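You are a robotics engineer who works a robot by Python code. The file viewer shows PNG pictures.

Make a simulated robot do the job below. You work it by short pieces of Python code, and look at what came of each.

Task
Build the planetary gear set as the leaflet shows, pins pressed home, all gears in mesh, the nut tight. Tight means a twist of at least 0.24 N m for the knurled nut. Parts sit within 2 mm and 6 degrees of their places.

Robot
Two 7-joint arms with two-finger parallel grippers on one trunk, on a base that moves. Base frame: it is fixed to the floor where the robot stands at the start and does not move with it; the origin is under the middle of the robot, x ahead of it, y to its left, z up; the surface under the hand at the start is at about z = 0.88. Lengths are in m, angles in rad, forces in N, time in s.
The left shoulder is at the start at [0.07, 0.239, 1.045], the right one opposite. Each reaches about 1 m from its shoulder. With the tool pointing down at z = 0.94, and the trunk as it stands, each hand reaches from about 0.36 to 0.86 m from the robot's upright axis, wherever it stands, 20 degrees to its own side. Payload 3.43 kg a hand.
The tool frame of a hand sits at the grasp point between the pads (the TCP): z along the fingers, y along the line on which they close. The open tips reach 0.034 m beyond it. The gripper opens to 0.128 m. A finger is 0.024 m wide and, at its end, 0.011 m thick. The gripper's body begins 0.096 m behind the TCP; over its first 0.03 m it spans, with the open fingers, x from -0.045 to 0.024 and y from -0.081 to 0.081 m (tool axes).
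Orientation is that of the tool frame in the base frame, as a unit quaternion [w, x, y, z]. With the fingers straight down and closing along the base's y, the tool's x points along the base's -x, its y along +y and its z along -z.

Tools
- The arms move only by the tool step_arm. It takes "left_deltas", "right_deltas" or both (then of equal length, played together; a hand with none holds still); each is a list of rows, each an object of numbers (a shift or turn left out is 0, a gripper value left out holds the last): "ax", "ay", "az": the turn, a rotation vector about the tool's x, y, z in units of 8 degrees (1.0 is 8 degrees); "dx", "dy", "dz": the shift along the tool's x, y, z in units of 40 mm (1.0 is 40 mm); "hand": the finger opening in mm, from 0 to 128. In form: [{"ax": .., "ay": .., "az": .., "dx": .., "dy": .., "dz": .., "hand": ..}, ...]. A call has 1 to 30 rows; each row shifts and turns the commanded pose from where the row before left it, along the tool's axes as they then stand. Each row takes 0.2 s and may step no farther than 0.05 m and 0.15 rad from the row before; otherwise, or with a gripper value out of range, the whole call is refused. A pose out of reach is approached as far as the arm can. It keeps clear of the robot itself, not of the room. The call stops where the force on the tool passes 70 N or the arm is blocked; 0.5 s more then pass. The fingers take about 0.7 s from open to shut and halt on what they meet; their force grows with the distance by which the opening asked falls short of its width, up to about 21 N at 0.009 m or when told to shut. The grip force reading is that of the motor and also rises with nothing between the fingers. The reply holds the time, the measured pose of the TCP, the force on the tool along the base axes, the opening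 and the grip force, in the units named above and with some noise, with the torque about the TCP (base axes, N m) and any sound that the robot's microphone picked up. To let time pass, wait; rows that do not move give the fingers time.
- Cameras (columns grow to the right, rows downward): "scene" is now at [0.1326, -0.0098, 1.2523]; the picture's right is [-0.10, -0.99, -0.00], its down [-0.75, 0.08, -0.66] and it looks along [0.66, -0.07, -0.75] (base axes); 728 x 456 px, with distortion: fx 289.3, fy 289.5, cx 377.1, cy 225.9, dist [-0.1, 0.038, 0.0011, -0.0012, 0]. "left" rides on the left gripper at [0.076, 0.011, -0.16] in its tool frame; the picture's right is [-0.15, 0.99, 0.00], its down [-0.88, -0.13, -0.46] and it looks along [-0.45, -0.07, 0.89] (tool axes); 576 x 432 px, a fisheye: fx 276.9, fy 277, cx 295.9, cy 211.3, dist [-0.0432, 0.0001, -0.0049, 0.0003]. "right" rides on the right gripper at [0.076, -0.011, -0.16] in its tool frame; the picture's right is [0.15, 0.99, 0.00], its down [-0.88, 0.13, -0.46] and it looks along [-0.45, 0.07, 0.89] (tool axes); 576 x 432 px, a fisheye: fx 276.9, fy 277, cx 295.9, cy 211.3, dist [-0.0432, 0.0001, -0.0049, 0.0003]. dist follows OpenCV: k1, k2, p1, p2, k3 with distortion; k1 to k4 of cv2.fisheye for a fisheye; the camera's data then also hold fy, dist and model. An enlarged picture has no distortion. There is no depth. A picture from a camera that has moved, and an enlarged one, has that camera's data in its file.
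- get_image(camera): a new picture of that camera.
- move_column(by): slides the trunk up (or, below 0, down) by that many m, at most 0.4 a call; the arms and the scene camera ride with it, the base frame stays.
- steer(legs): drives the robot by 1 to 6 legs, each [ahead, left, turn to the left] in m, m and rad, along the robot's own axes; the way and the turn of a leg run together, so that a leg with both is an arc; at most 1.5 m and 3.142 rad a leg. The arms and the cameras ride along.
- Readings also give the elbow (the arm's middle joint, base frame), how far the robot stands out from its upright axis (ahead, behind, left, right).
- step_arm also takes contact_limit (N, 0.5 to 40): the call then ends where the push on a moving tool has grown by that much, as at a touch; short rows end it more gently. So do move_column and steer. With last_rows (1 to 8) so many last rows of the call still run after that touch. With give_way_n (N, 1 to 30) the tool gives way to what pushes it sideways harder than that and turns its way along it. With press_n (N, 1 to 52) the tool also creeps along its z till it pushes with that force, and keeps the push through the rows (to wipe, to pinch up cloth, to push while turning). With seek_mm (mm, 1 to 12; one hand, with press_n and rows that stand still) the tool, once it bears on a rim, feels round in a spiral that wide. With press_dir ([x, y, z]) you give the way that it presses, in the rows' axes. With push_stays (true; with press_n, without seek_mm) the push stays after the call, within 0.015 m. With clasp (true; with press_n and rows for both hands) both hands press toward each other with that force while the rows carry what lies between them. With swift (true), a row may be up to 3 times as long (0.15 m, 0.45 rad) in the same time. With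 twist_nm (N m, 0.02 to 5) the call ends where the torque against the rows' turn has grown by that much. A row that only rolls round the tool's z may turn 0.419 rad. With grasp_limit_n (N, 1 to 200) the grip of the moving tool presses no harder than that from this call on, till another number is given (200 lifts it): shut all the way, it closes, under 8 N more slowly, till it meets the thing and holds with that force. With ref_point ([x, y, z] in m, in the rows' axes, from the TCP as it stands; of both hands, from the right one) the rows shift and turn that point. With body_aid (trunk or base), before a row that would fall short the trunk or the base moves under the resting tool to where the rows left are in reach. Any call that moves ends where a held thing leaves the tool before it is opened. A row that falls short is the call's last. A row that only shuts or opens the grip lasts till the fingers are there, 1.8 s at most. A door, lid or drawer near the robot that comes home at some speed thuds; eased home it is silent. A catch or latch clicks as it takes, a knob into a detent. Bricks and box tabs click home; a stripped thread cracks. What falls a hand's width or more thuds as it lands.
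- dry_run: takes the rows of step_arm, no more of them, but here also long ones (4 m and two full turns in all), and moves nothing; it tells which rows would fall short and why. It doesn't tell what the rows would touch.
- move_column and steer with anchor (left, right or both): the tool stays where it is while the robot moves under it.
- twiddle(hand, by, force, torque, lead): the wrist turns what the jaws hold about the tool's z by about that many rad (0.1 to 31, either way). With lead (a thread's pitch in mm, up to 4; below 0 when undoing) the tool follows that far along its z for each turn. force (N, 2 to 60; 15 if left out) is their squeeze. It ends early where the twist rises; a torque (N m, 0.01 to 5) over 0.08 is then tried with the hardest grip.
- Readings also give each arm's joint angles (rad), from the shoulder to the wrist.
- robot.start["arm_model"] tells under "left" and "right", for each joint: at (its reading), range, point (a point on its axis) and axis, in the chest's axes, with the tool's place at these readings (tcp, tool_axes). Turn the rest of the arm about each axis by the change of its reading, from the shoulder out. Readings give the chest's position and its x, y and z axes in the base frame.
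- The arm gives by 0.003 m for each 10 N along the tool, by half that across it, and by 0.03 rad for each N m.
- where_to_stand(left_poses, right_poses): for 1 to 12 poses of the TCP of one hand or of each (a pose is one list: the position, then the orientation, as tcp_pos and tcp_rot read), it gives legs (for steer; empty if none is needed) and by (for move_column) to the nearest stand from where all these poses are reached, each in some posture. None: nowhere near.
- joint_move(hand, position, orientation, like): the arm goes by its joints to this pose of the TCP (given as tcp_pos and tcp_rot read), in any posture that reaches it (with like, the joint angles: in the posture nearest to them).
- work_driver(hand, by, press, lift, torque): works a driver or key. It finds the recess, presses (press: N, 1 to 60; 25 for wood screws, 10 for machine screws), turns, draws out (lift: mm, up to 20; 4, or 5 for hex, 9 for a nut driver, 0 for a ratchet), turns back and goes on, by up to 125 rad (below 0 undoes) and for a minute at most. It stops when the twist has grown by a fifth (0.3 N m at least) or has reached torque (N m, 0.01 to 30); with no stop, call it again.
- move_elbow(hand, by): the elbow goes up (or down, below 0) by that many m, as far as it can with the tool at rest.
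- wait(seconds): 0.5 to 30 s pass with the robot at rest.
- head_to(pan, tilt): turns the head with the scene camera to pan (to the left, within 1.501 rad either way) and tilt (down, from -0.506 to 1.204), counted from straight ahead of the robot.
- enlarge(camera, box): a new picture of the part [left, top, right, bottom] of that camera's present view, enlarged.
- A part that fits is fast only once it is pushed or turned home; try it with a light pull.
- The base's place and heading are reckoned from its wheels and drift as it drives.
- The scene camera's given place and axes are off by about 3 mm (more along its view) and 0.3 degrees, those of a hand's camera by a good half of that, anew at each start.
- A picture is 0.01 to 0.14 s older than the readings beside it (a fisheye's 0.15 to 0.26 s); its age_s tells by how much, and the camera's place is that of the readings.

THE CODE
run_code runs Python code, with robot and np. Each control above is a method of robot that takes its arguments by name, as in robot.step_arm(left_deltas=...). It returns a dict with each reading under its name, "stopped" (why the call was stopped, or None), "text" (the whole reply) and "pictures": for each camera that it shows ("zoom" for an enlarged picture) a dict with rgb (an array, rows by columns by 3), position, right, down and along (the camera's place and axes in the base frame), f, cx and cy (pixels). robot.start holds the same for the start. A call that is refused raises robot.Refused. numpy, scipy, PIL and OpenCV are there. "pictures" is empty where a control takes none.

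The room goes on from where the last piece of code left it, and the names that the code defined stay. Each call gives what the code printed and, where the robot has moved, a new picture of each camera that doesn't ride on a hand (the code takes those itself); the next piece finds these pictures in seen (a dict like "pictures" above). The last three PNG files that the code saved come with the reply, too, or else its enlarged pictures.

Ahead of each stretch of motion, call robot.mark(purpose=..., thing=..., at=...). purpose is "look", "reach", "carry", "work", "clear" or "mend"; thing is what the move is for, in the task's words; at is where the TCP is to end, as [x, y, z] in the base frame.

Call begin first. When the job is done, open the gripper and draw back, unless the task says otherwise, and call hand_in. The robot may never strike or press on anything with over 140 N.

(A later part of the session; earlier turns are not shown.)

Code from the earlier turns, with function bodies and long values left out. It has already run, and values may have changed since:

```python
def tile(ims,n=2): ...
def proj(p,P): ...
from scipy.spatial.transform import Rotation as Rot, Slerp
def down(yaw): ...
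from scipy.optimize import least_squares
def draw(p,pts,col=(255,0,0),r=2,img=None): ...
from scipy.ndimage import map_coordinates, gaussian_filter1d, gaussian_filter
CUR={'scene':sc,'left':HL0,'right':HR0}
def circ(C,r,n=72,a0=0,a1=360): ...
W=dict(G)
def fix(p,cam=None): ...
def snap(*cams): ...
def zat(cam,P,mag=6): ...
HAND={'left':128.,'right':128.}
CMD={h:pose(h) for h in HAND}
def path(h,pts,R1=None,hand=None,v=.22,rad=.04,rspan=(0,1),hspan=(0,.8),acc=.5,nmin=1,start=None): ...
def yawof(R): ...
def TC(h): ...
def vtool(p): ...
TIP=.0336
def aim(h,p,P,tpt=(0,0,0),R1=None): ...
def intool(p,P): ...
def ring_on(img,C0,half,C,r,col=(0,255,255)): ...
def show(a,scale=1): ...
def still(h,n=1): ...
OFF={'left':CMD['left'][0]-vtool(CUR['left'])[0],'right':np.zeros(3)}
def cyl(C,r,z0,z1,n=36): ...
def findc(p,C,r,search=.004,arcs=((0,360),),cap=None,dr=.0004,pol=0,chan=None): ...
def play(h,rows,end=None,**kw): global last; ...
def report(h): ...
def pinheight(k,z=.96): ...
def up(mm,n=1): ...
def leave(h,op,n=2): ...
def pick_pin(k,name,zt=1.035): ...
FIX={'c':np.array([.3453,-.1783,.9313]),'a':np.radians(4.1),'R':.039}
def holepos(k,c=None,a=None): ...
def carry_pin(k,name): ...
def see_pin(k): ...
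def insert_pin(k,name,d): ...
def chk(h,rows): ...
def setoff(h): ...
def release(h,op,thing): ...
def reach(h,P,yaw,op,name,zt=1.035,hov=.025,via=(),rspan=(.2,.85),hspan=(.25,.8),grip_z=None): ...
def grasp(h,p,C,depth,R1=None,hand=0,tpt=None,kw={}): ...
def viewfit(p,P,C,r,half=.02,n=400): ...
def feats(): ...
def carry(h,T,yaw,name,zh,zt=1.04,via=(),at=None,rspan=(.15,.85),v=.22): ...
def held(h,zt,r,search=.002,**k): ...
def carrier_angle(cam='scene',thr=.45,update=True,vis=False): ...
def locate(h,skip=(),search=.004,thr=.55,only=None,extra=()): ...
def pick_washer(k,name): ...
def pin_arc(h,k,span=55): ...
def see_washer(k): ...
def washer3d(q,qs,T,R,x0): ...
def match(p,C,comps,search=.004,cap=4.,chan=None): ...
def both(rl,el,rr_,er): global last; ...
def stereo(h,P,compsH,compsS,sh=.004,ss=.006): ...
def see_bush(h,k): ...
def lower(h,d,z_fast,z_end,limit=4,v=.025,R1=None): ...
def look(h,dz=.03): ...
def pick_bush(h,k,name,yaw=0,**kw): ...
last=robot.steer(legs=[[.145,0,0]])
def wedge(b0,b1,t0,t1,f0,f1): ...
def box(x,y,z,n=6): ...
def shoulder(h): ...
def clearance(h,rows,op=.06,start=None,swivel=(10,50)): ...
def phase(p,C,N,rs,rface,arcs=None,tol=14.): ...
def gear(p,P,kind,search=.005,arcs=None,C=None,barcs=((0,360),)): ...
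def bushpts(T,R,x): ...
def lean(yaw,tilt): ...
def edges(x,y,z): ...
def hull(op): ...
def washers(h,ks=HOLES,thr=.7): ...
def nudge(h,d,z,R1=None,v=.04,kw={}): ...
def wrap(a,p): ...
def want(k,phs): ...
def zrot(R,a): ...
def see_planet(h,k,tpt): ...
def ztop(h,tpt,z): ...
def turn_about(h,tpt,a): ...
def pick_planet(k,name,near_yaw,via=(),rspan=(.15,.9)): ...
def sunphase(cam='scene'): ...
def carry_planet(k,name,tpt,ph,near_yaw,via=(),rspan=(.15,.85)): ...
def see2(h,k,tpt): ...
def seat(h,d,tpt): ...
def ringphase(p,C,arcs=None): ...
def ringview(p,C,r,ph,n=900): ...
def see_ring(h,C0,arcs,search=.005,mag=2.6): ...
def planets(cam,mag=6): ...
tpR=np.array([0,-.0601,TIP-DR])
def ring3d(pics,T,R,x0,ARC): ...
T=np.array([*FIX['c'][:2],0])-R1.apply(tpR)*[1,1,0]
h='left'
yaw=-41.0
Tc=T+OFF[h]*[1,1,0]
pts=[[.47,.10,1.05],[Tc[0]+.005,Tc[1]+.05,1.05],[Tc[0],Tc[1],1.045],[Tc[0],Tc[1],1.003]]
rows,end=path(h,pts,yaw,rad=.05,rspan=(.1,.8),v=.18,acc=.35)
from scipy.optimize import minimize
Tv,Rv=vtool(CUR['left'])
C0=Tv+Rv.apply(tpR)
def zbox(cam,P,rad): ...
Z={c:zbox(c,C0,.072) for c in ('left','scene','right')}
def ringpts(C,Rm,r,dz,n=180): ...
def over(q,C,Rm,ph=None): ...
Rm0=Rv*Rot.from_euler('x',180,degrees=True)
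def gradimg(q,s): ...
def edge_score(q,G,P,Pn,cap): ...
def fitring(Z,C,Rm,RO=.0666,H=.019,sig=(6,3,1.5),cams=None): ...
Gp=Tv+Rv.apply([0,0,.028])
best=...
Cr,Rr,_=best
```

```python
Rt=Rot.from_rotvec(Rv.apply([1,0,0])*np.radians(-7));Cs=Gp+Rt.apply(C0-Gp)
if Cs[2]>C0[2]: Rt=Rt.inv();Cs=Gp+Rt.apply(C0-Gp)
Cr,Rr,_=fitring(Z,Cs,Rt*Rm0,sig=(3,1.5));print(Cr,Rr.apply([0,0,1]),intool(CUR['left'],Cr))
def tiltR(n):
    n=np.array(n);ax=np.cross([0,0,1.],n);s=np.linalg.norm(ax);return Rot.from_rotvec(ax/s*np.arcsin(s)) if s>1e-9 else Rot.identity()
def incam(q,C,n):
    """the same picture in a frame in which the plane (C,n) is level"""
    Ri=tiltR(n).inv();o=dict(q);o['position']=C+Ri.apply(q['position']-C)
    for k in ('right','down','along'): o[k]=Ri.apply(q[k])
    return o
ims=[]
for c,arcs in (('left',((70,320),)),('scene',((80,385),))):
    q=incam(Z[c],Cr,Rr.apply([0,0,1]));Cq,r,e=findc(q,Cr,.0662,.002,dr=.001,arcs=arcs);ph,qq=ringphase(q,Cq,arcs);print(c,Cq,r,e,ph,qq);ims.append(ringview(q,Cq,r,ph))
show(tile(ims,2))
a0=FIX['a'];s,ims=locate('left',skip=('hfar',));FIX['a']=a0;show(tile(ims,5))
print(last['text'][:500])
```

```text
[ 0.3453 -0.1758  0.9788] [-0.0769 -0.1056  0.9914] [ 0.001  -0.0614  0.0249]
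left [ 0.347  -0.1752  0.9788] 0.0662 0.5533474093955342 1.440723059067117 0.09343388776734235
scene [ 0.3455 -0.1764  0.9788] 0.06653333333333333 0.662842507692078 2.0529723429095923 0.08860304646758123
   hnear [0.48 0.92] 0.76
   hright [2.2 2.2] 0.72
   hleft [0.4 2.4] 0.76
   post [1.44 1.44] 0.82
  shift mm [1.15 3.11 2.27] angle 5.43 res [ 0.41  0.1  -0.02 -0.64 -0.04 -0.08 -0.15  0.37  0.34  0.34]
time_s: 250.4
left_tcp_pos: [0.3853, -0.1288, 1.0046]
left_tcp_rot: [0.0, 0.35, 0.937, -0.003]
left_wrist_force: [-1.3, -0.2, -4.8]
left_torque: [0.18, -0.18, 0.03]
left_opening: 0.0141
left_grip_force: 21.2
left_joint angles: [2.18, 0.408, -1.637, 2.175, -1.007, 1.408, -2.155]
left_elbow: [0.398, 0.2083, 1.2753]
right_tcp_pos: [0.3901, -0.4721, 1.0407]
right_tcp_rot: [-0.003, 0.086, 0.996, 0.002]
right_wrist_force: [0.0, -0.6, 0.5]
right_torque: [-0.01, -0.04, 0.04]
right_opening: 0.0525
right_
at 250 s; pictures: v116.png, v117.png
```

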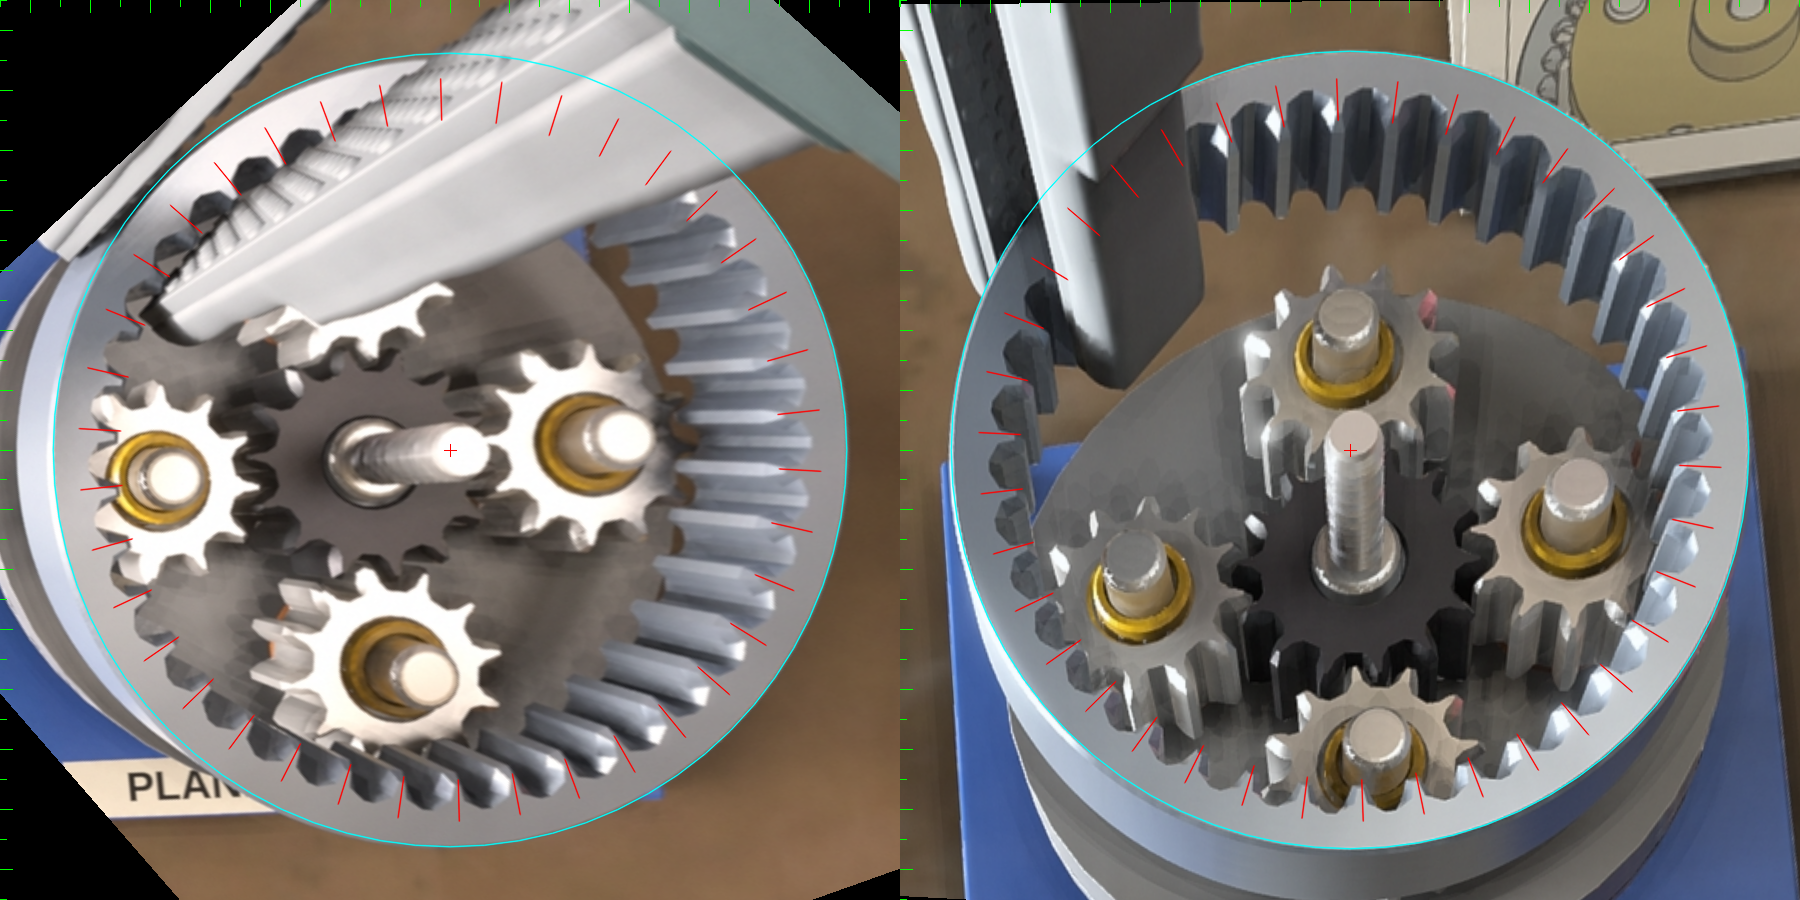

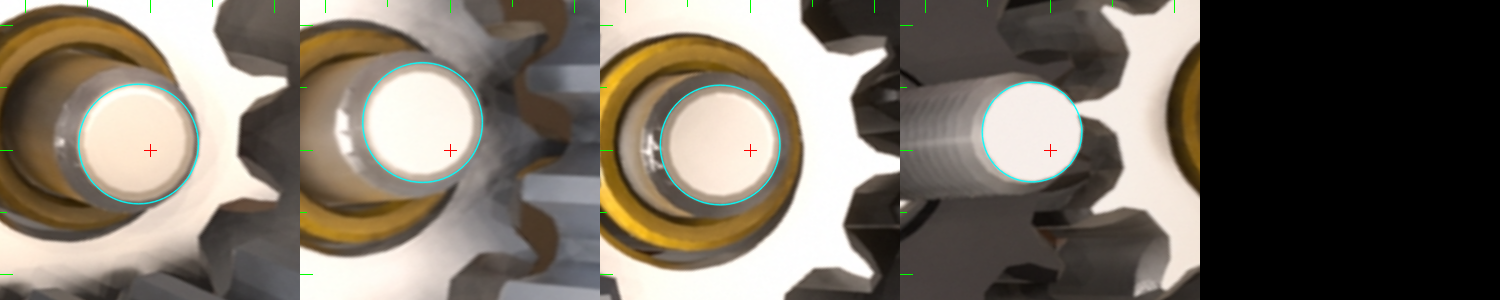

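```python
def ringnow(vis=True,C=None,R=None):
    global Cr,Rr,Z
    snap('left','scene','right');Tv,Rv=vtool(CUR['left']);Gp=Tv+Rv.apply([0,0,.028]);C0=Tv+Rv.apply(tpR)
    Z={c:zbox(c,C0-[0,0,.003],.072) for c in ('left','scene')};best=None
    for a in (0,3,6,9):
        Rt=Rot.from_rotvec(Rv.apply([1,0,0])*np.radians(-a));Cs=Gp+Rt.apply(C0-Gp)
        if Cs[2]>C0[2]+1e-6: Rt=Rt.inv();Cs=Gp+Rt.apply(C0-Gp)
        r=fitring(Z,Cs,Rt*Rv*Rot.from_euler('x',180,degrees=True),sig=(3,1.5));n=r[1].apply([0,0,1]);print(a,r[0],'tilt',round(np.degrees(np.arccos(n[2])),1),round(np.degrees(np.arctan2(n[1],n[0]))),round(r[2],1))
        if best is None or r[2]>best[2]: best=r
    Cr,Rr,_=best
    if vis: show(tile([over(Z[c],Cr,Rr) for c in Z],2),1.4)
z=lower('left',(-.0007,-.0012),1.0015,.9685,limit=5,v=.02)
print(last['stopped']);ringnow()
```

```text
t=253.4 left tcp [ 0.3845 -0.1323  0.9709] yaw -41.22 err mm [1.33 0.93 2.8 ] mrad [-2.3  5.1 -3.8] F [-0.7, -0.4, -3.4] T [0.18, -0.04, 0.09] open 0.0122 grip 20.8
   > stopped in row 10 (left hand): the force on the tool changed by as much as was asked; the commanded pose now lies on the row's line, as far along as the tool got
z 0.9704
stopped in row 10 (left hand): the force on the tool changed by as much as was asked; the commanded pose now lies on the row's line, as far along as the tool got
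0 [ 0.3446 -0.1781  0.9514] tilt 0.8 -80 198.6
3 [ 0.3445 -0.178   0.9515] tilt 0.7 -79 198.5
6 [ 0.3444 -0.1779  0.949 ] tilt 5.1 -49 172.4
9 [ 0.3408 -0.1756  0.9402] tilt 8.2 -129 145.4
at 253 s; pictures: scene, v118.png
```

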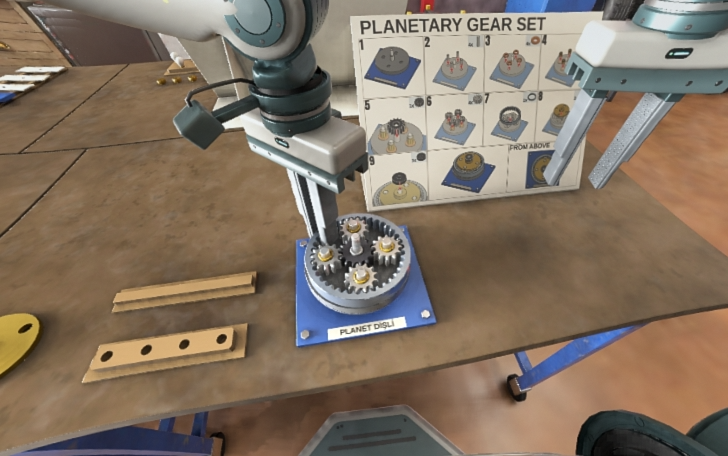

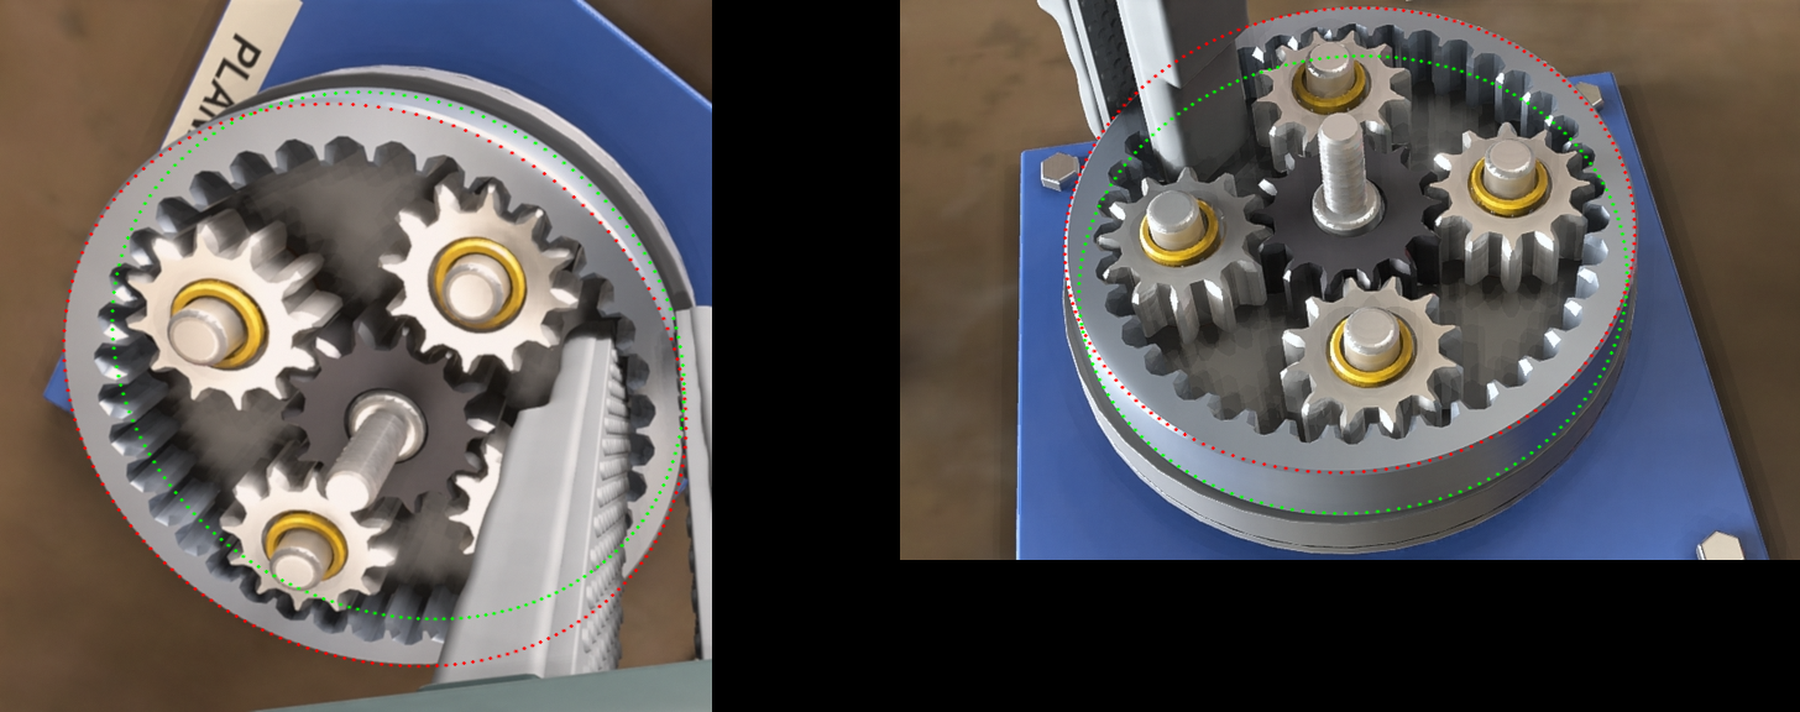

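```python
h='left';p0,R0=CMD[h];out_=R0.apply([0,1,0])*.0008
P=W['cover']+[0,.002,0];T=P+OFF[h]*[1,1,0];zh=P[2]+TIP+.025
r1,e1=path(h,[p0+out_+[0,0,.002],p0+out_+[0,0,.024]],v=.05,acc=.5,rad=.002)
HAND[h]=16.5
r2,e2=path(h,[[e1[0][0],e1[0][1],1.035],[.335,.12,1.03],[T[0],T[1],1.0],[T[0],T[1],zh]],0,hand=54,rad=.04,hspan=(.2,.7),rspan=(.15,.8),start=e1)
rows=r1+r2;print(len(r1),len(r2));chk(h,rows);clearance(h,rows)
release(h,16.5,'ring gear')
robot.mark(purpose='reach',thing='brass cover',at=[P[0],P[1],.921])
play(h,rows+still(h),e2);snap(h,'scene');setoff(h)
show(tile([zat(h,P,2.6),zat('scene',FIX['c']+[0,0,.015],4)],2),1.3)
```

```text
3 14
Traceback (most recent call last):
  File "code96", line 6, in <module>
    rows=r1+r2;print(len(r1),len(r2));chk(h,rows);clearance(h,rows)
                                      ~~~^^^^^^^^
  File "code33", line 3, in chk
    t=robot.dry_run(**{h+'_deltas':rows[:30]})['text'];assert 'every row' in t,t
                                                              ^^^^^^^^^^^^^^^^
AssertionError: left hand would fall short: row 15, 16 (row 15: joint 1, 6 at its end (1 is at the shoulder); short by 0.019 m and 0.0 rad; another posture of the arm reaches the last pose; with body_aid the robot looks for a place from which the rows are in reach)
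at 253 s; pictures: scene
```

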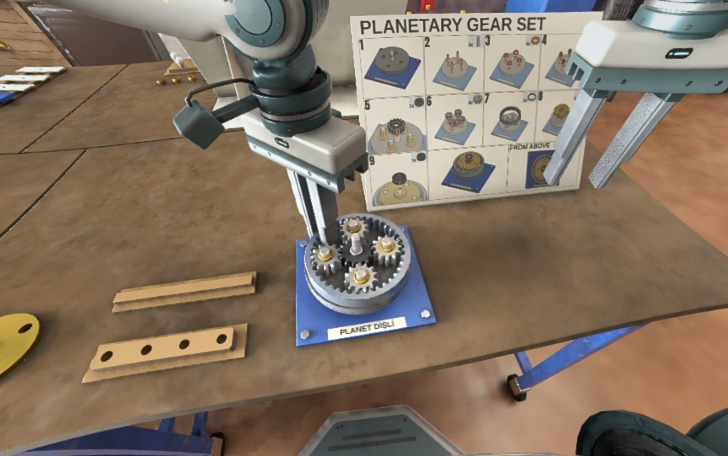

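```python
m=robot.start['arm_model']['left'];print({k:(v if k!='joints' else None) for k,v in m.items()} if isinstance(m,dict) else '');print(m)
HAND[h]=0
for yaw in (0,20,45):
  for via in ([[.335,.12,1.03]],[[.40,.15,1.03]],[[.40,.28,1.01]]):
    r2,e2=path(h,[[e1[0][0],e1[0][1],1.035]]+via+[[T[0],T[1],.99],[T[0],T[1],zh],[T[0],T[1],.921]],yaw,hand=54,rad=.04,hspan=(.2,.7),rspan=(.15,.8),start=e1)
    print(yaw,via,len(r1+r2),robot.dry_run(left_deltas=r1+r2)['text'][:260])
q=lambda R:list(np.roll(R.as_quat(),1))
print(robot.where_to_stand(left_poses=[[*T[:2],.921,*q(down(0))],[*T[:2],.99,*q(down(0))],[*FIX['c'][:2],.99,*q(down(-41))],[.688,-.132,.915,*q(down(0))]])['text'])
```

```text
{'at': array([ 2.1131,  0.1672, -1.3933,  1.1411, -1.1587,  2.0096, -2.0255]), 'range': array([[-1.1519,  2.9671],
       [-0.4014,  2.5656],
       [-2.5656,  2.5656],
       [ 0.0349,  2.5133],
       [-2.8623,  2.8623],
       [-2.0071,  2.0071],
       [-3.002 ,  3.002 ]]), 'point': array([[0.0661, 0.1649, 0.0003],
       [0.0661, 0.2411, 0.0002],
       [0.1744, 0.2626, 0.066 ],
       [0.4287, 0.281 , 0.2272],
       [0.4956, 0.2117, 0.2854],
       [0.586 , 0.0257, 0.3836],
       [0.5864, 0.0256, 0.3286]]), 'axis': array([[ 0.    , -1.    ,  0.0016],
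       [-0.5192,  0.0013,  0.8546],
       [-0.8427, -0.1672, -0.5117],
       [ 0.5362, -0.1754, -0.8257],
       [-0.395 ,  0.8123, -0.429 ],
       [ 0.8983,  0.4394,  0.0049],
       [-0.0065,  0.0021,  1.    ]]), 'slides': [False, False, False, False, False, False, False], 'tcp': array([0.5876, 0.0253, 0.1476]), 'tool_axes': array([[-1.    , -0.0003, -0.0065],
       [-0.0003,  1.    , -0.0021],
       [ 0.0065, -0.0021, -1.    ]])}
{'at': array([ 2.1131,  0.1672, -1.3933,  1.1411, -1.1587,  2.0096, -2.0255]), 'range': array([[-1.1519,  2.9671],
       [-0.4014,  2.5656],
       [-2.5656,  2.5656],
       [ 0.0349,  2.5133],
       [-2.8623,  2.8623],
       [-2.0071,  2.0071],
       [-3.002 ,  3.002 ]]), 'point': array([[0.0661, 0.1649, 0.0003],
       [0.0661, 0.2411, 0.0002],
       [0.1744, 0.2626, 0.066 ],
       [0.4287, 0.281 , 0.2272],
       [0.4956, 0.2117, 0.2854],
       [0.586 , 0.0257, 0.3836],
       [0.5864, 0.0256, 0.3286]]), 'axis': array([[ 0.    , -1.    ,  0.0016],
       [-0.5192,  0.0013,  0.8546],
       [-0.8427, -0.1672, -0.5117],
       [ 0.5362, -0.1754, -0.8257],
       [-0.395 ,  0.8123, -0.429 ],
       [ 0.8983,  0.4394,  0.0049],
       [-0.0065,  0.0021,  1.    ]]), 'slides': [False, False, False, False, False, False, False], 'tcp': array([0.5876, 0.0253, 0.1476]), 'tool_axes': array([[-1.    , -0.0003, -0.0065],
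       [-0.0003,  1.    , -0.0021],
       [ 0.0065, -0.0021, -1.    ]])}
0 [[0.335, 0.12, 1.03]] 18 left hand would fall short: row 15, 16 (row 15: joint 6 at its end (1 is at the shoulder); short by 0.009 m and 0.0 rad; another posture of the arm reaches the last pose; with body_aid the robot looks for a place from which the rows are in reach)
0 [[0.4, 0.15, 1.03]] 18 left hand would fall short: row 15, 16 (row 15: joint 6 at its end (1 is at the shoulder); short by 0.004 m and 0.0 rad; another posture of the arm reaches the last pose; with body_aid the robot looks for a place from which the rows are in reach)
0 [[0.4, 0.28, 1.01]] 20 left hand would fall short: row 17, 18 (row 17: joint 1, 6 at its end (1 is at the shoulder); short by 0.012 m and 0.0 rad; another posture of the arm reaches the last pose; with body_aid the robot looks for a place from which the rows are in reach)
20 [[0.335, 0.12, 1.03]] 20 left hand would fall short: row 17 (row 17: joint 6 at its end (1 is at the shoulder); short by 0.02 m and 0.0 rad; another posture of the arm reaches the last pose; with body_aid the robot looks for a place from which the rows are in reach)
20 [[0.4, 0.15, 1.03]] 20 left hand would fall short: row 17 (row 17: joint 6 at its end (1 is at the shoulder); short by 0.014 m and 0.0 rad; another posture of the arm reaches the last pose; with body_aid the robot looks for a place from which the rows are in reach)
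20 [[0.4, 0.28, 1.01]] 20 left hand would fall short: row 17 (row 17: joint 6 at its end (1 is at the shoulder); short by 0.016 m and 0.0 rad; another posture of the arm reaches the last pose; with body_aid the robot looks for a place from which the rows are in reach)
45 [[0.335, 0.12, 1.03]] 26 left hand would fall short: row 22, 23 (row 22: joint 6 at its end (1 is at the shoulder); short by 0.014 m and 0.0 rad; another posture of the arm reaches the last pose; with body_aid the robot looks for a place from which the rows are in reach)
45 [[0.4, 0.15, 1.03]] 26 left hand would fall short: row 22, 23 (row 22: joint 6 at its end (1 is at the shoulder); short by 0.008 m and 0.0 rad; another posture of the arm reaches the last pose; with body_aid the robot looks for a place from which the rows are in reach)
45 [[0.4, 0.28, 1.01]] 26 left hand would fall short: row 22, 23 (row 22: joint 1, 6 at its end (1 is at the shoulder); short by 0.006 m and 0.0 rad; another posture of the arm reaches the last pose; with body_aid the robot looks for a place from which the rows are in reach)
legs: [[0.0, 0.0, -0.262]]
by: 0.0
at 253 s; pictures: scene
```

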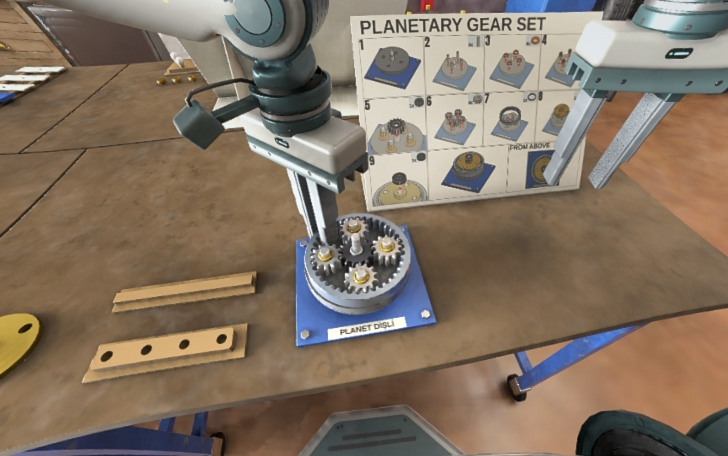

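```python
for yaw in (0,15):
  for via in ([[.375,.03,1.03],[.335,.22,.965]],[[.385,.03,1.03],[.36,.25,.965]],[[.37,.0,1.03],[.32,.18,.965]]):
    r2,e2=path(h,[[e1[0][0],e1[0][1],1.035]]+via+[[T[0],T[1],zh]],yaw,hand=54,rad=.05,hspan=(.2,.7),rspan=(.15,.8),start=e1)
    r3,e3=path(h,[[T[0],T[1],.921]],start=e2)
    r4,e4=path(h,[[T[0],T[1],.955],[.35,.2,.98],[.35,-.03,1.045],[*FIX['c'][:2],1.045],[*FIX['c'][:2],1.03]],yaw-41,start=e3,v=.3,acc=3)
    print(yaw,via,len(r1+r2),len(r3),len(r4),robot.dry_run(left_deltas=(r1+r2+r3+r4)[:30])['text'][:200])
```

```text
0 [[0.375, 0.03, 1.03], [0.335, 0.22, 0.965]] 17 3 12 every row is in reach
0 [[0.385, 0.03, 1.03], [0.36, 0.25, 0.965]] 17 3 12 every row is in reach
0 [[0.37, 0.0, 1.03], [0.32, 0.18, 0.965]] 17 3 12 every row is in reach
15 [[0.375, 0.03, 1.03], [0.335, 0.22, 0.965]] 19 3 12 every row is in reach
15 [[0.385, 0.03, 1.03], [0.36, 0.25, 0.965]] 19 3 12 every row is in reach
15 [[0.37, 0.0, 1.03], [0.32, 0.18, 0.965]] 19 3 12 every row is in reach
at 253 s; pictures: scene
```

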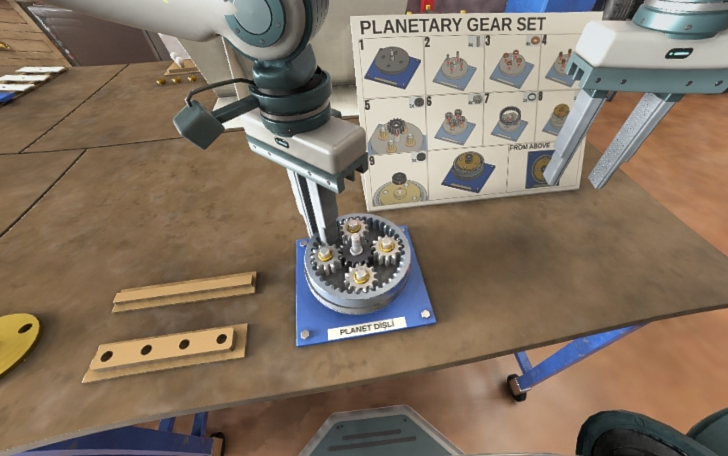

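```python
h='left';HAND[h]=16.5
r2,e2=path(h,[[e1[0][0],e1[0][1],1.035],[.375,.03,1.03],[.335,.22,.965],[T[0],T[1],zh]],0,hand=54,rad=.04,hspan=(.2,.7),rspan=(.15,.8),start=e1)
rows=r1+r2;chk(h,rows);clearance(h,rows)
release(h,16.5,'ring gear')
robot.mark(purpose='reach',thing='brass cover',at=[P[0],P[1],.921])
play(h,rows+still(h),e2);snap(h,'scene');setoff(h)
print(last['text'][:420])
qc=zbox(h,P,.06);show(tile([qc,zat('scene',FIX['c']+[0,0,.015],4)],2),1.3)
```

```text
clearance (hand, forearm) {'leaflet': array([0.117, 0.201]), 'board': array([0.379, 0.343])} shoulder-wrist 0.346 0.432
t=254.0 left tcp [ 0.3848 -0.132   0.9713] yaw -41.22 err mm [1.63 1.23 0.94] mrad [-2.3  5.1 -3.8] F [-0.2, -0.1, 0.0] T [0.0, -0.01, 0.05] open 0.0164 grip 0.1
t=258.9 left tcp [0.2828 0.2975 0.9544] yaw -0.46 err mm [ 0.2  -0.77 -0.54] mrad [-4.  2. -8.] F [-0.6, 0.4, 0.3] T [0.0, 0.01, -0.01] open 0.054 grip 0.1
time_s: 258.9
left_tcp_pos: [0.2828, 0.2975, 0.9544]
left_tcp_rot: [-0.001, 0.004, 1.0, -0.002]
left_wrist_force: [-0.6, 0.4, 0.3]
left_torque: [0.0, 0.01, -0.01]
left_opening: 0.054
left_grip_force: 0.1
left_joint angles: [2.272, 1.674, -1.677, 2.398, -1.152, 2.007, -2.327]
left_elbow: [0.059, 0.4942, 1.0378]
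right_tcp_pos: [0.389, -0.4701, 1.0398]
right_tcp_rot: [-0.002, 0.086, 0.996, 0.001]
right_wrist_force: [-1.
at 259 s; pictures: scene, v119.png
```

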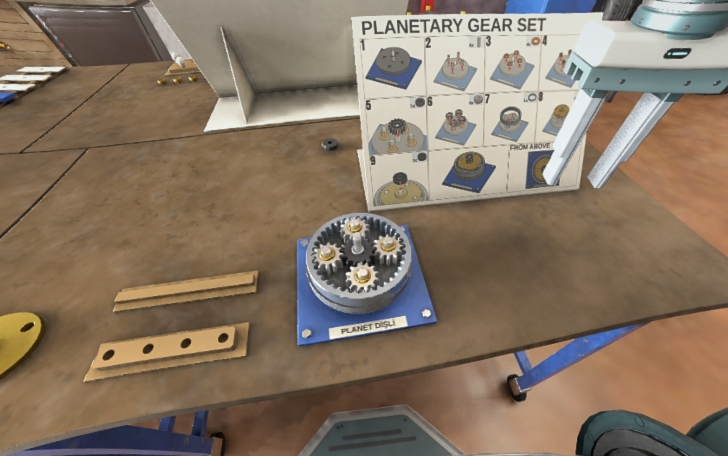

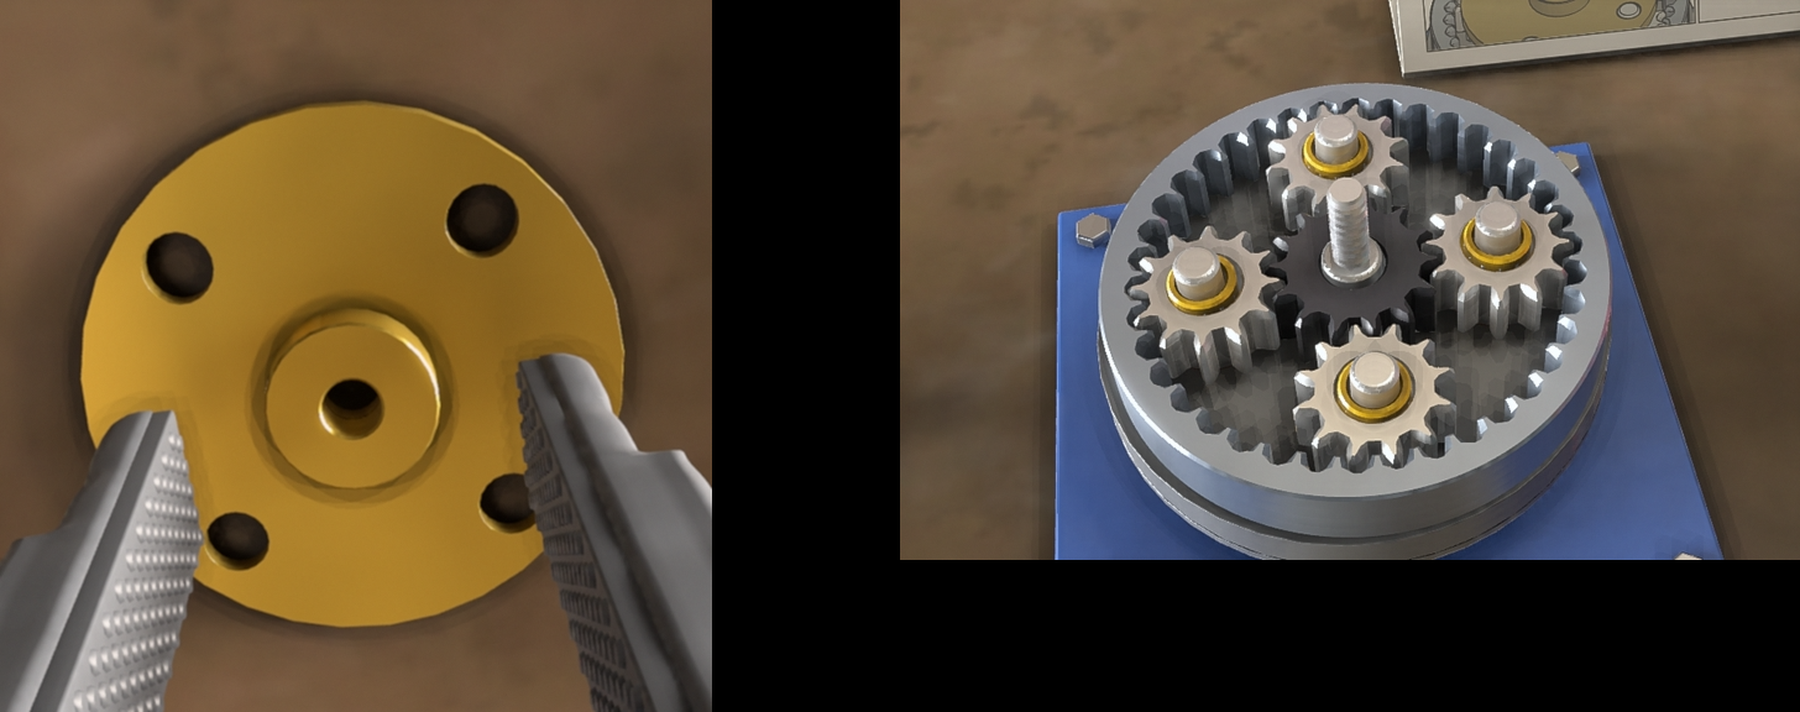

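```python
def cover_fit(h,P,zp,a0,search=.004,skip=(),vis=True):
    """P: centre guess; zp: plate top height; returns centre, angle, scale"""
    hs=[];ims=[];ks=[]
    for k in range(4):
        if k in skip: continue
        a=np.radians(a0+90*k);Q=np.array([P[0]+.039*np.cos(a),P[1]+.039*np.sin(a),zp]);q=zat(h,Q)
        c,r,e=findc(q,Q,.0066,search,dr=.0004);hs.append(c[:2]);ks.append(k);ims.append(viewfit(q,Q,c,r,.012,300));print('  ',k,np.round(c,4),round(r*1000,2),round(e,2))
    hs=np.array(hs);ks=np.array(ks)
    f=lambda x:(np.stack([x[0]+x[3]*np.cos(np.radians(x[2]+90*ks)),x[1]+x[3]*np.sin(np.radians(x[2]+90*ks))],1)-hs).ravel()
    s=least_squares(f,[P[0],P[1],a0,.039],x_scale=[.001,.001,1,.001]);print('  centre',s.x[:2],'angle',round(s.x[2],2),'R',round(s.x[3]*1000,2),np.round(s.fun*1000,2))
    return s.x,ims
x,ims=cover_fit(h,P,.886,45.3)
o=CUR[h]['position'];k=.039/x[3];Cp=o+(np.array([x[0],x[1],.886])-o)*k;print('plate top centre',Cp)
q=zat(h,P);c,r,e=findc(q,P,.006,.004,dr=.0006);print('bore',c,r,e);ims.append(viewfit(q,P,c,r,.012,300))
q2=zat(h,P,4);c2,r2_,e=findc(q2,c,.016,.002,dr=.001);print('hub',c2,r2_,e)
# height at which the bore lies over the plate centre
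d=c-o;t=((Cp-o)[:2]@d[:2])/(d[:2]@d[:2]);Ch=o+t*d;print('hub top',Ch,'r',r*t,r2_*t)
show(tile(ims,5));show(viewfit(q2,P,c2,r2_,.025,600));print(vtool(CUR[h])[0],yawof(vtool(CUR[h])[1]))
```

```text
0 [0.3112 0.325  0.886 ] 6.33 0.56
   1 [0.2567 0.325  0.886 ] 6.27 0.76
   2 [0.2568 0.2705 0.886 ] 6.27 0.74
   3 [0.3113 0.2704 0.886 ] 6.27 0.74
  centre [0.284  0.2977] angle 45.02 R 38.57 [ 0.04 -0.04  0.01 -0.01 -0.06 -0.04  0.01  0.09]
plate top centre [0.2849 0.2976 0.8835]
bore [0.2841 0.2975 0.8963] 0.0057 0.7219348026537975
hub [0.284  0.2976 0.8963] 0.015333333333333332 0.636901405569572
hub top [0.2848 0.2974 0.8943] r 0.005752599845125727 0.015474829992735873
[0.2839 0.2985 0.9522] -0.313188865124439
at 259 s; pictures: v120.png, v121.png
```

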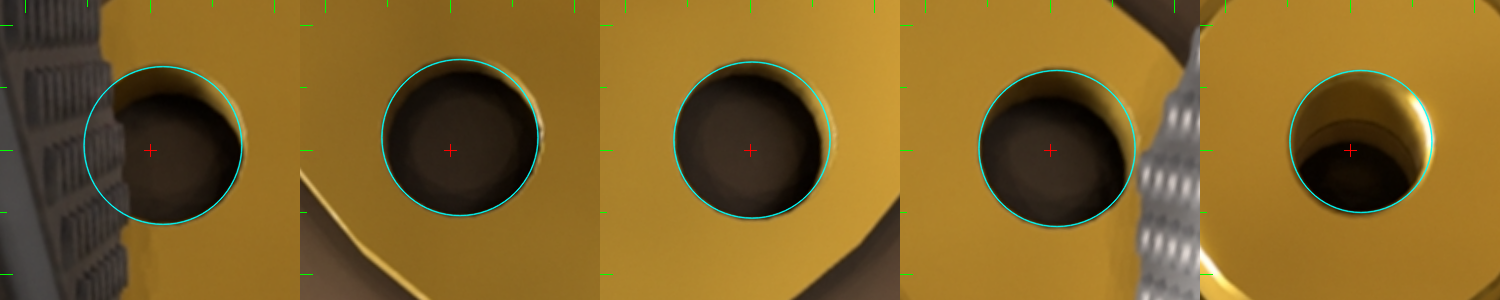

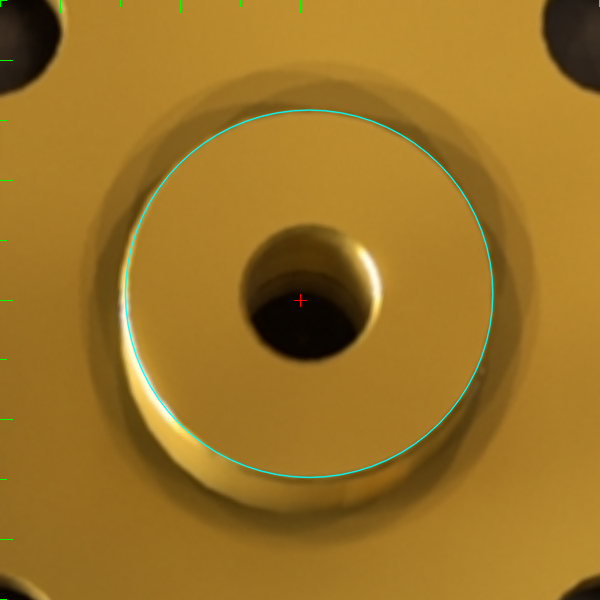

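```python
grasp(h,CUR[h],Ch,.0083)
print(last['text'][:330])
Tv,Rv=vtool(CUR[h]);print(Tv,yawof(Rv))
def cover_in_hand(h='left',zp=.036,a=45.3,vis=True):
    Tv,Rv=vtool(CUR[h]);Pp=Tv+Rv.apply([0,0,zp]);x,ims=cover_fit(h,Pp,Pp[2],a+yawof(Rv),search=.003,skip=(0,3))
    return x,ims,Pp
x,ims,Pp=cover_in_hand()
o=CUR[h]['position'];Cp=o+(np.array([x[0],x[1],Pp[2]])-o)*.039/x[3];print('plate',Cp,intool(CUR[h],Cp),'hole angle rel',x[2]-yawof(Rv))
C,rr,q,Pt=held(h,.0253,.00575,search=.003)
show(tile([zbox(h,Pp,.06),viewfit(q,Pt,C,rr,.02,576)]),1.3)
```

```text
t=261.1 left tcp [0.2845 0.2988 0.9233] yaw 0.11 err mm [0.9  1.48 0.91] mrad [-4.  6.  2.] F [-1.9, 0.8, 0.5] T [0.03, 0.04, 0.05] open 0.032 grip 21.7
time_s: 261.1
left_tcp_pos: [0.2845, 0.2988, 0.9233]
left_tcp_rot: [-0.003, -0.001, 1.0, -0.002]
left_wrist_force: [-1.9, 0.8, 0.5]
left_torque: [0.03, 0.04, 0.05]
left_opening: 0.032
left_grip_force: 21.7
left_joint angles: [2.21, 1.703, -1.719, 2.431, -1.236, 1.944, -2.346]
left_elbow: [0.0447, 0.4965, 1.0278]
right_tcp_pos: [
[0.2845 0.2979 0.9228] 0.04045804136920083
   1 [0.2559 0.3252 0.8868] 6.33 0.75
   2 [0.2564 0.2704 0.8868] 6.33 0.75
  centre [0.2835 0.298 ] angle 45.51 R 38.75 [ 0. -0.  0.  0.]
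plate [0.284  0.2979 0.8855] [0.0002 0.0002 0.0373] hole angle rel 45.469534660406744
held [0.2836 0.298  0.8975] 5.68 0.65 [0.0008 0.0002 0.0253]
at 261 s; pictures: scene, v122.png
```

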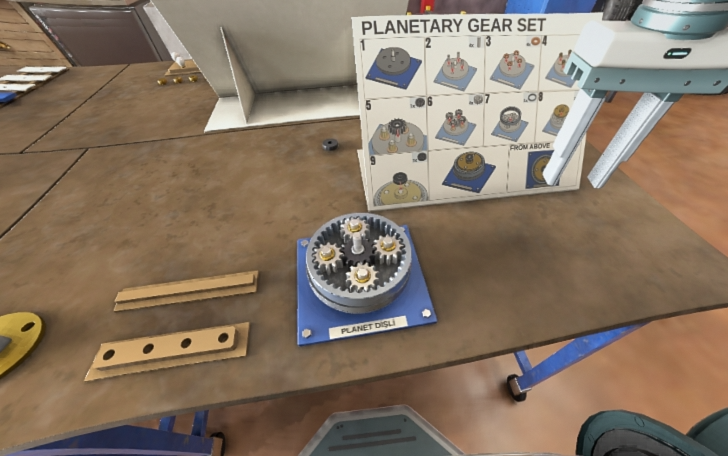

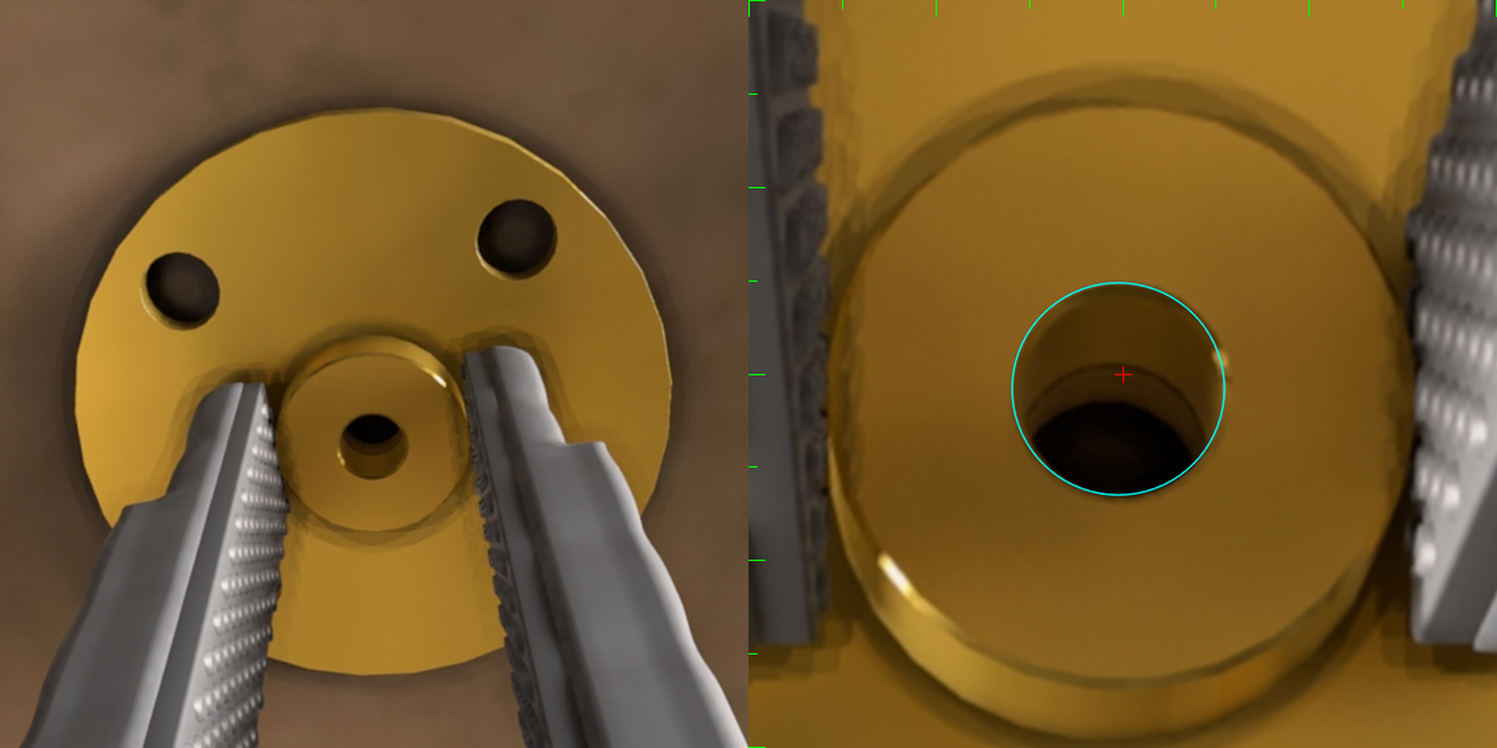

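```python
tpC=np.array([.0003,.0002,.0373])
snap('scene');xs=carrier_angle('scene',update=False,vis=True)
SP={}
for k,Q,r in feats():
    c,rr,e=findc(zat('scene',Q),Q,r,.004,dr=0);SP[k]=c
print(SP)
q=zbox('scene',np.array([*FIX['c'][:2],.9503]),.075);Cq,r,e=findc(q,np.array([*FIX['c'][:2],.9503]),.0662,.003,dr=.001);print('ring',Cq,r,e);SP['ring']=Cq
yaw=np.degrees(FIX['a'])-45.45;T=FIX['c']+[-.0012,-.0012,0]-down(yaw).apply(tpC)*[1,1,0];p0=CMD[h][0]
rows,end=path(h,[[p0[0]+.002,p0[1]-.002,.958],[.345,.2,.975],[.35,-.03,1.05],[T[0],T[1],1.048],[T[0],T[1],1.031]],yaw,rad=.04,rspan=(.2,.85),v=.2,acc=.4)
print(len(rows),yaw);chk(h,rows);clearance(h,rows)
p,R=CMD[h]
for r in rows:
    p=p+R.apply([r.get(k,0)*.04 for k in ('dx','dy','dz')]);R=R*Rot.from_rotvec([r.get(k,0)*np.radians(8) for k in ('ax','ay','az')]);print(np.round(p,3),'bottom',round(p[2]-.043,3))
```

```text
hnear [-0.84 -0.48] 0.71
   hright [0.68 0.2 ] 0.52
   hfar [ 0.28 -0.6 ] 0.48
   hleft [-0.8  0.8] 0.51
   post [1.04 0.24] 0.65
  shift [0.08 0.16] angle 5.009572700908216 [ 0.97  0.06 -0.01  0.01 -0.24  1.35  0.3  -0.68 -0.96 -0.08]
{'hnear': array([ 0.3056, -0.1806,  0.9625]), 'hright': array([ 0.3488, -0.216 ,  0.9625]), 'hfar': array([ 0.3845, -0.1751,  0.9625]), 'hleft': array([ 0.3417, -0.1376,  0.9625]), 'post': array([ 0.3463, -0.1771,  0.9814])}
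ring [ 0.3457 -0.1781  0.9503] 0.0667 0.678487230299123
16 -41.300000000000004
clearance (hand, forearm) {'leaflet': array([0.145, 0.246]), 'board': array([0.409, 0.351])} shoulder-wrist 0.34 0.441
[0.284 0.297 0.93 ] bottom 0.887
[0.289 0.289 0.952] bottom 0.909
[0.308 0.259 0.964] bottom 0.921
[0.329 0.226 0.97 ] bottom 0.927
[0.342 0.189 0.979] bottom 0.936
[0.346 0.152 0.991] bottom 0.948
[0.347 0.114 1.003] bottom 0.96
[0.348 0.076 1.016] bottom 0.973
[0.349 0.038 1.028] bottom 0.985
[ 0.349 -0.     1.04 ] bottom 0.997
[ 0.349 -0.039  1.048] bottom 1.005
[ 0.348 -0.079  1.049] bottom 1.006
[ 0.347 -0.119  1.049] bottom 1.006
[ 0.345 -0.157  1.047] bottom 1.004
[ 0.344 -0.178  1.039] bottom 0.996
[ 0.344 -0.179  1.031] bottom 0.988
at 261 s; pictures: scene, v123.png
```

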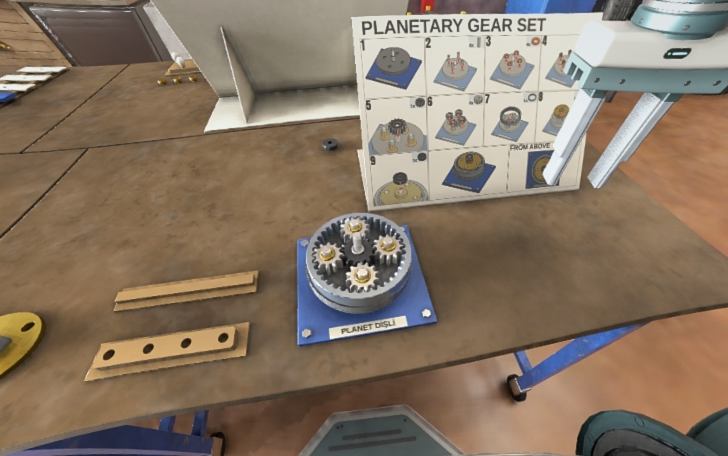

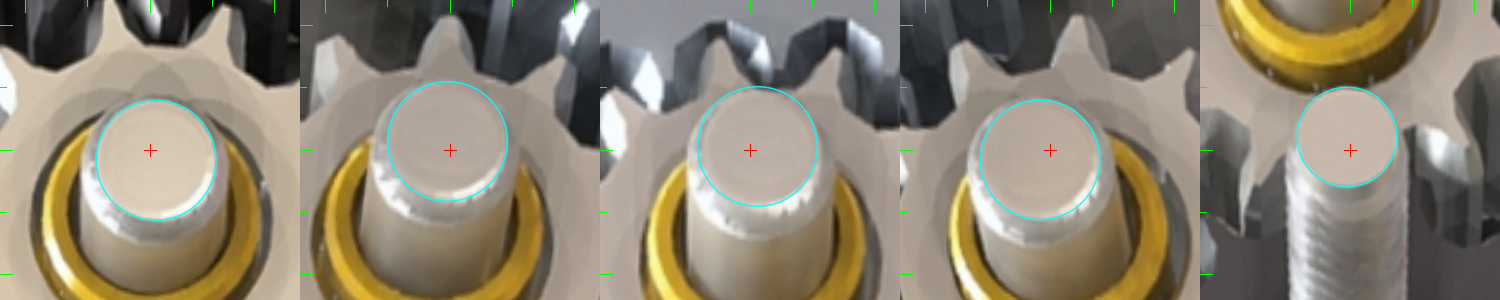

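```python
yaw=4.6-45.45
robot.mark(purpose='carry',thing='brass cover',at=[FIX['c'][0],FIX['c'][1],.997])
rows,end=path(h,[[p0[0]+.002,p0[1]-.002,.958],[.345,.2,.975],[.35,-.03,1.05],[T[0],T[1],1.048],[T[0],T[1],1.033]],yaw,rad=.04,rspan=(.2,.85),v=.2,acc=.4)
chk(h,rows);play(h,rows+still(h),end);snap(h,'scene','right')
Tv,Rv=vtool(CUR[h]);print(Tv,yawof(Rv),Rv.apply([0,0,1]));Pp=Tv+Rv.apply(tpC)
show(tile([zbox(h,Pp-[0,0,.02],.085),zbox('scene',Pp-[0,0,.02],.085)],2),1.3);show(zat('right',np.array([*FIX['c'][:2],.98]),4),1.5)
```

```text
t=265.6 left tcp [ 0.3455 -0.1775  1.0346] yaw -41.11 err mm [1.31 1.35 1.6 ] mrad [ 0.7  1.9 -4.6] F [-0.8, 0.5, -4.1] T [0.0, 0.02, 0.01] open 0.032 grip 21.1
[ 0.346  -0.1767  1.0327] -40.85858747935744 [-0.0034 -0.0002 -1.    ]
at 266 s; pictures: scene, v124.png, v125.png
```

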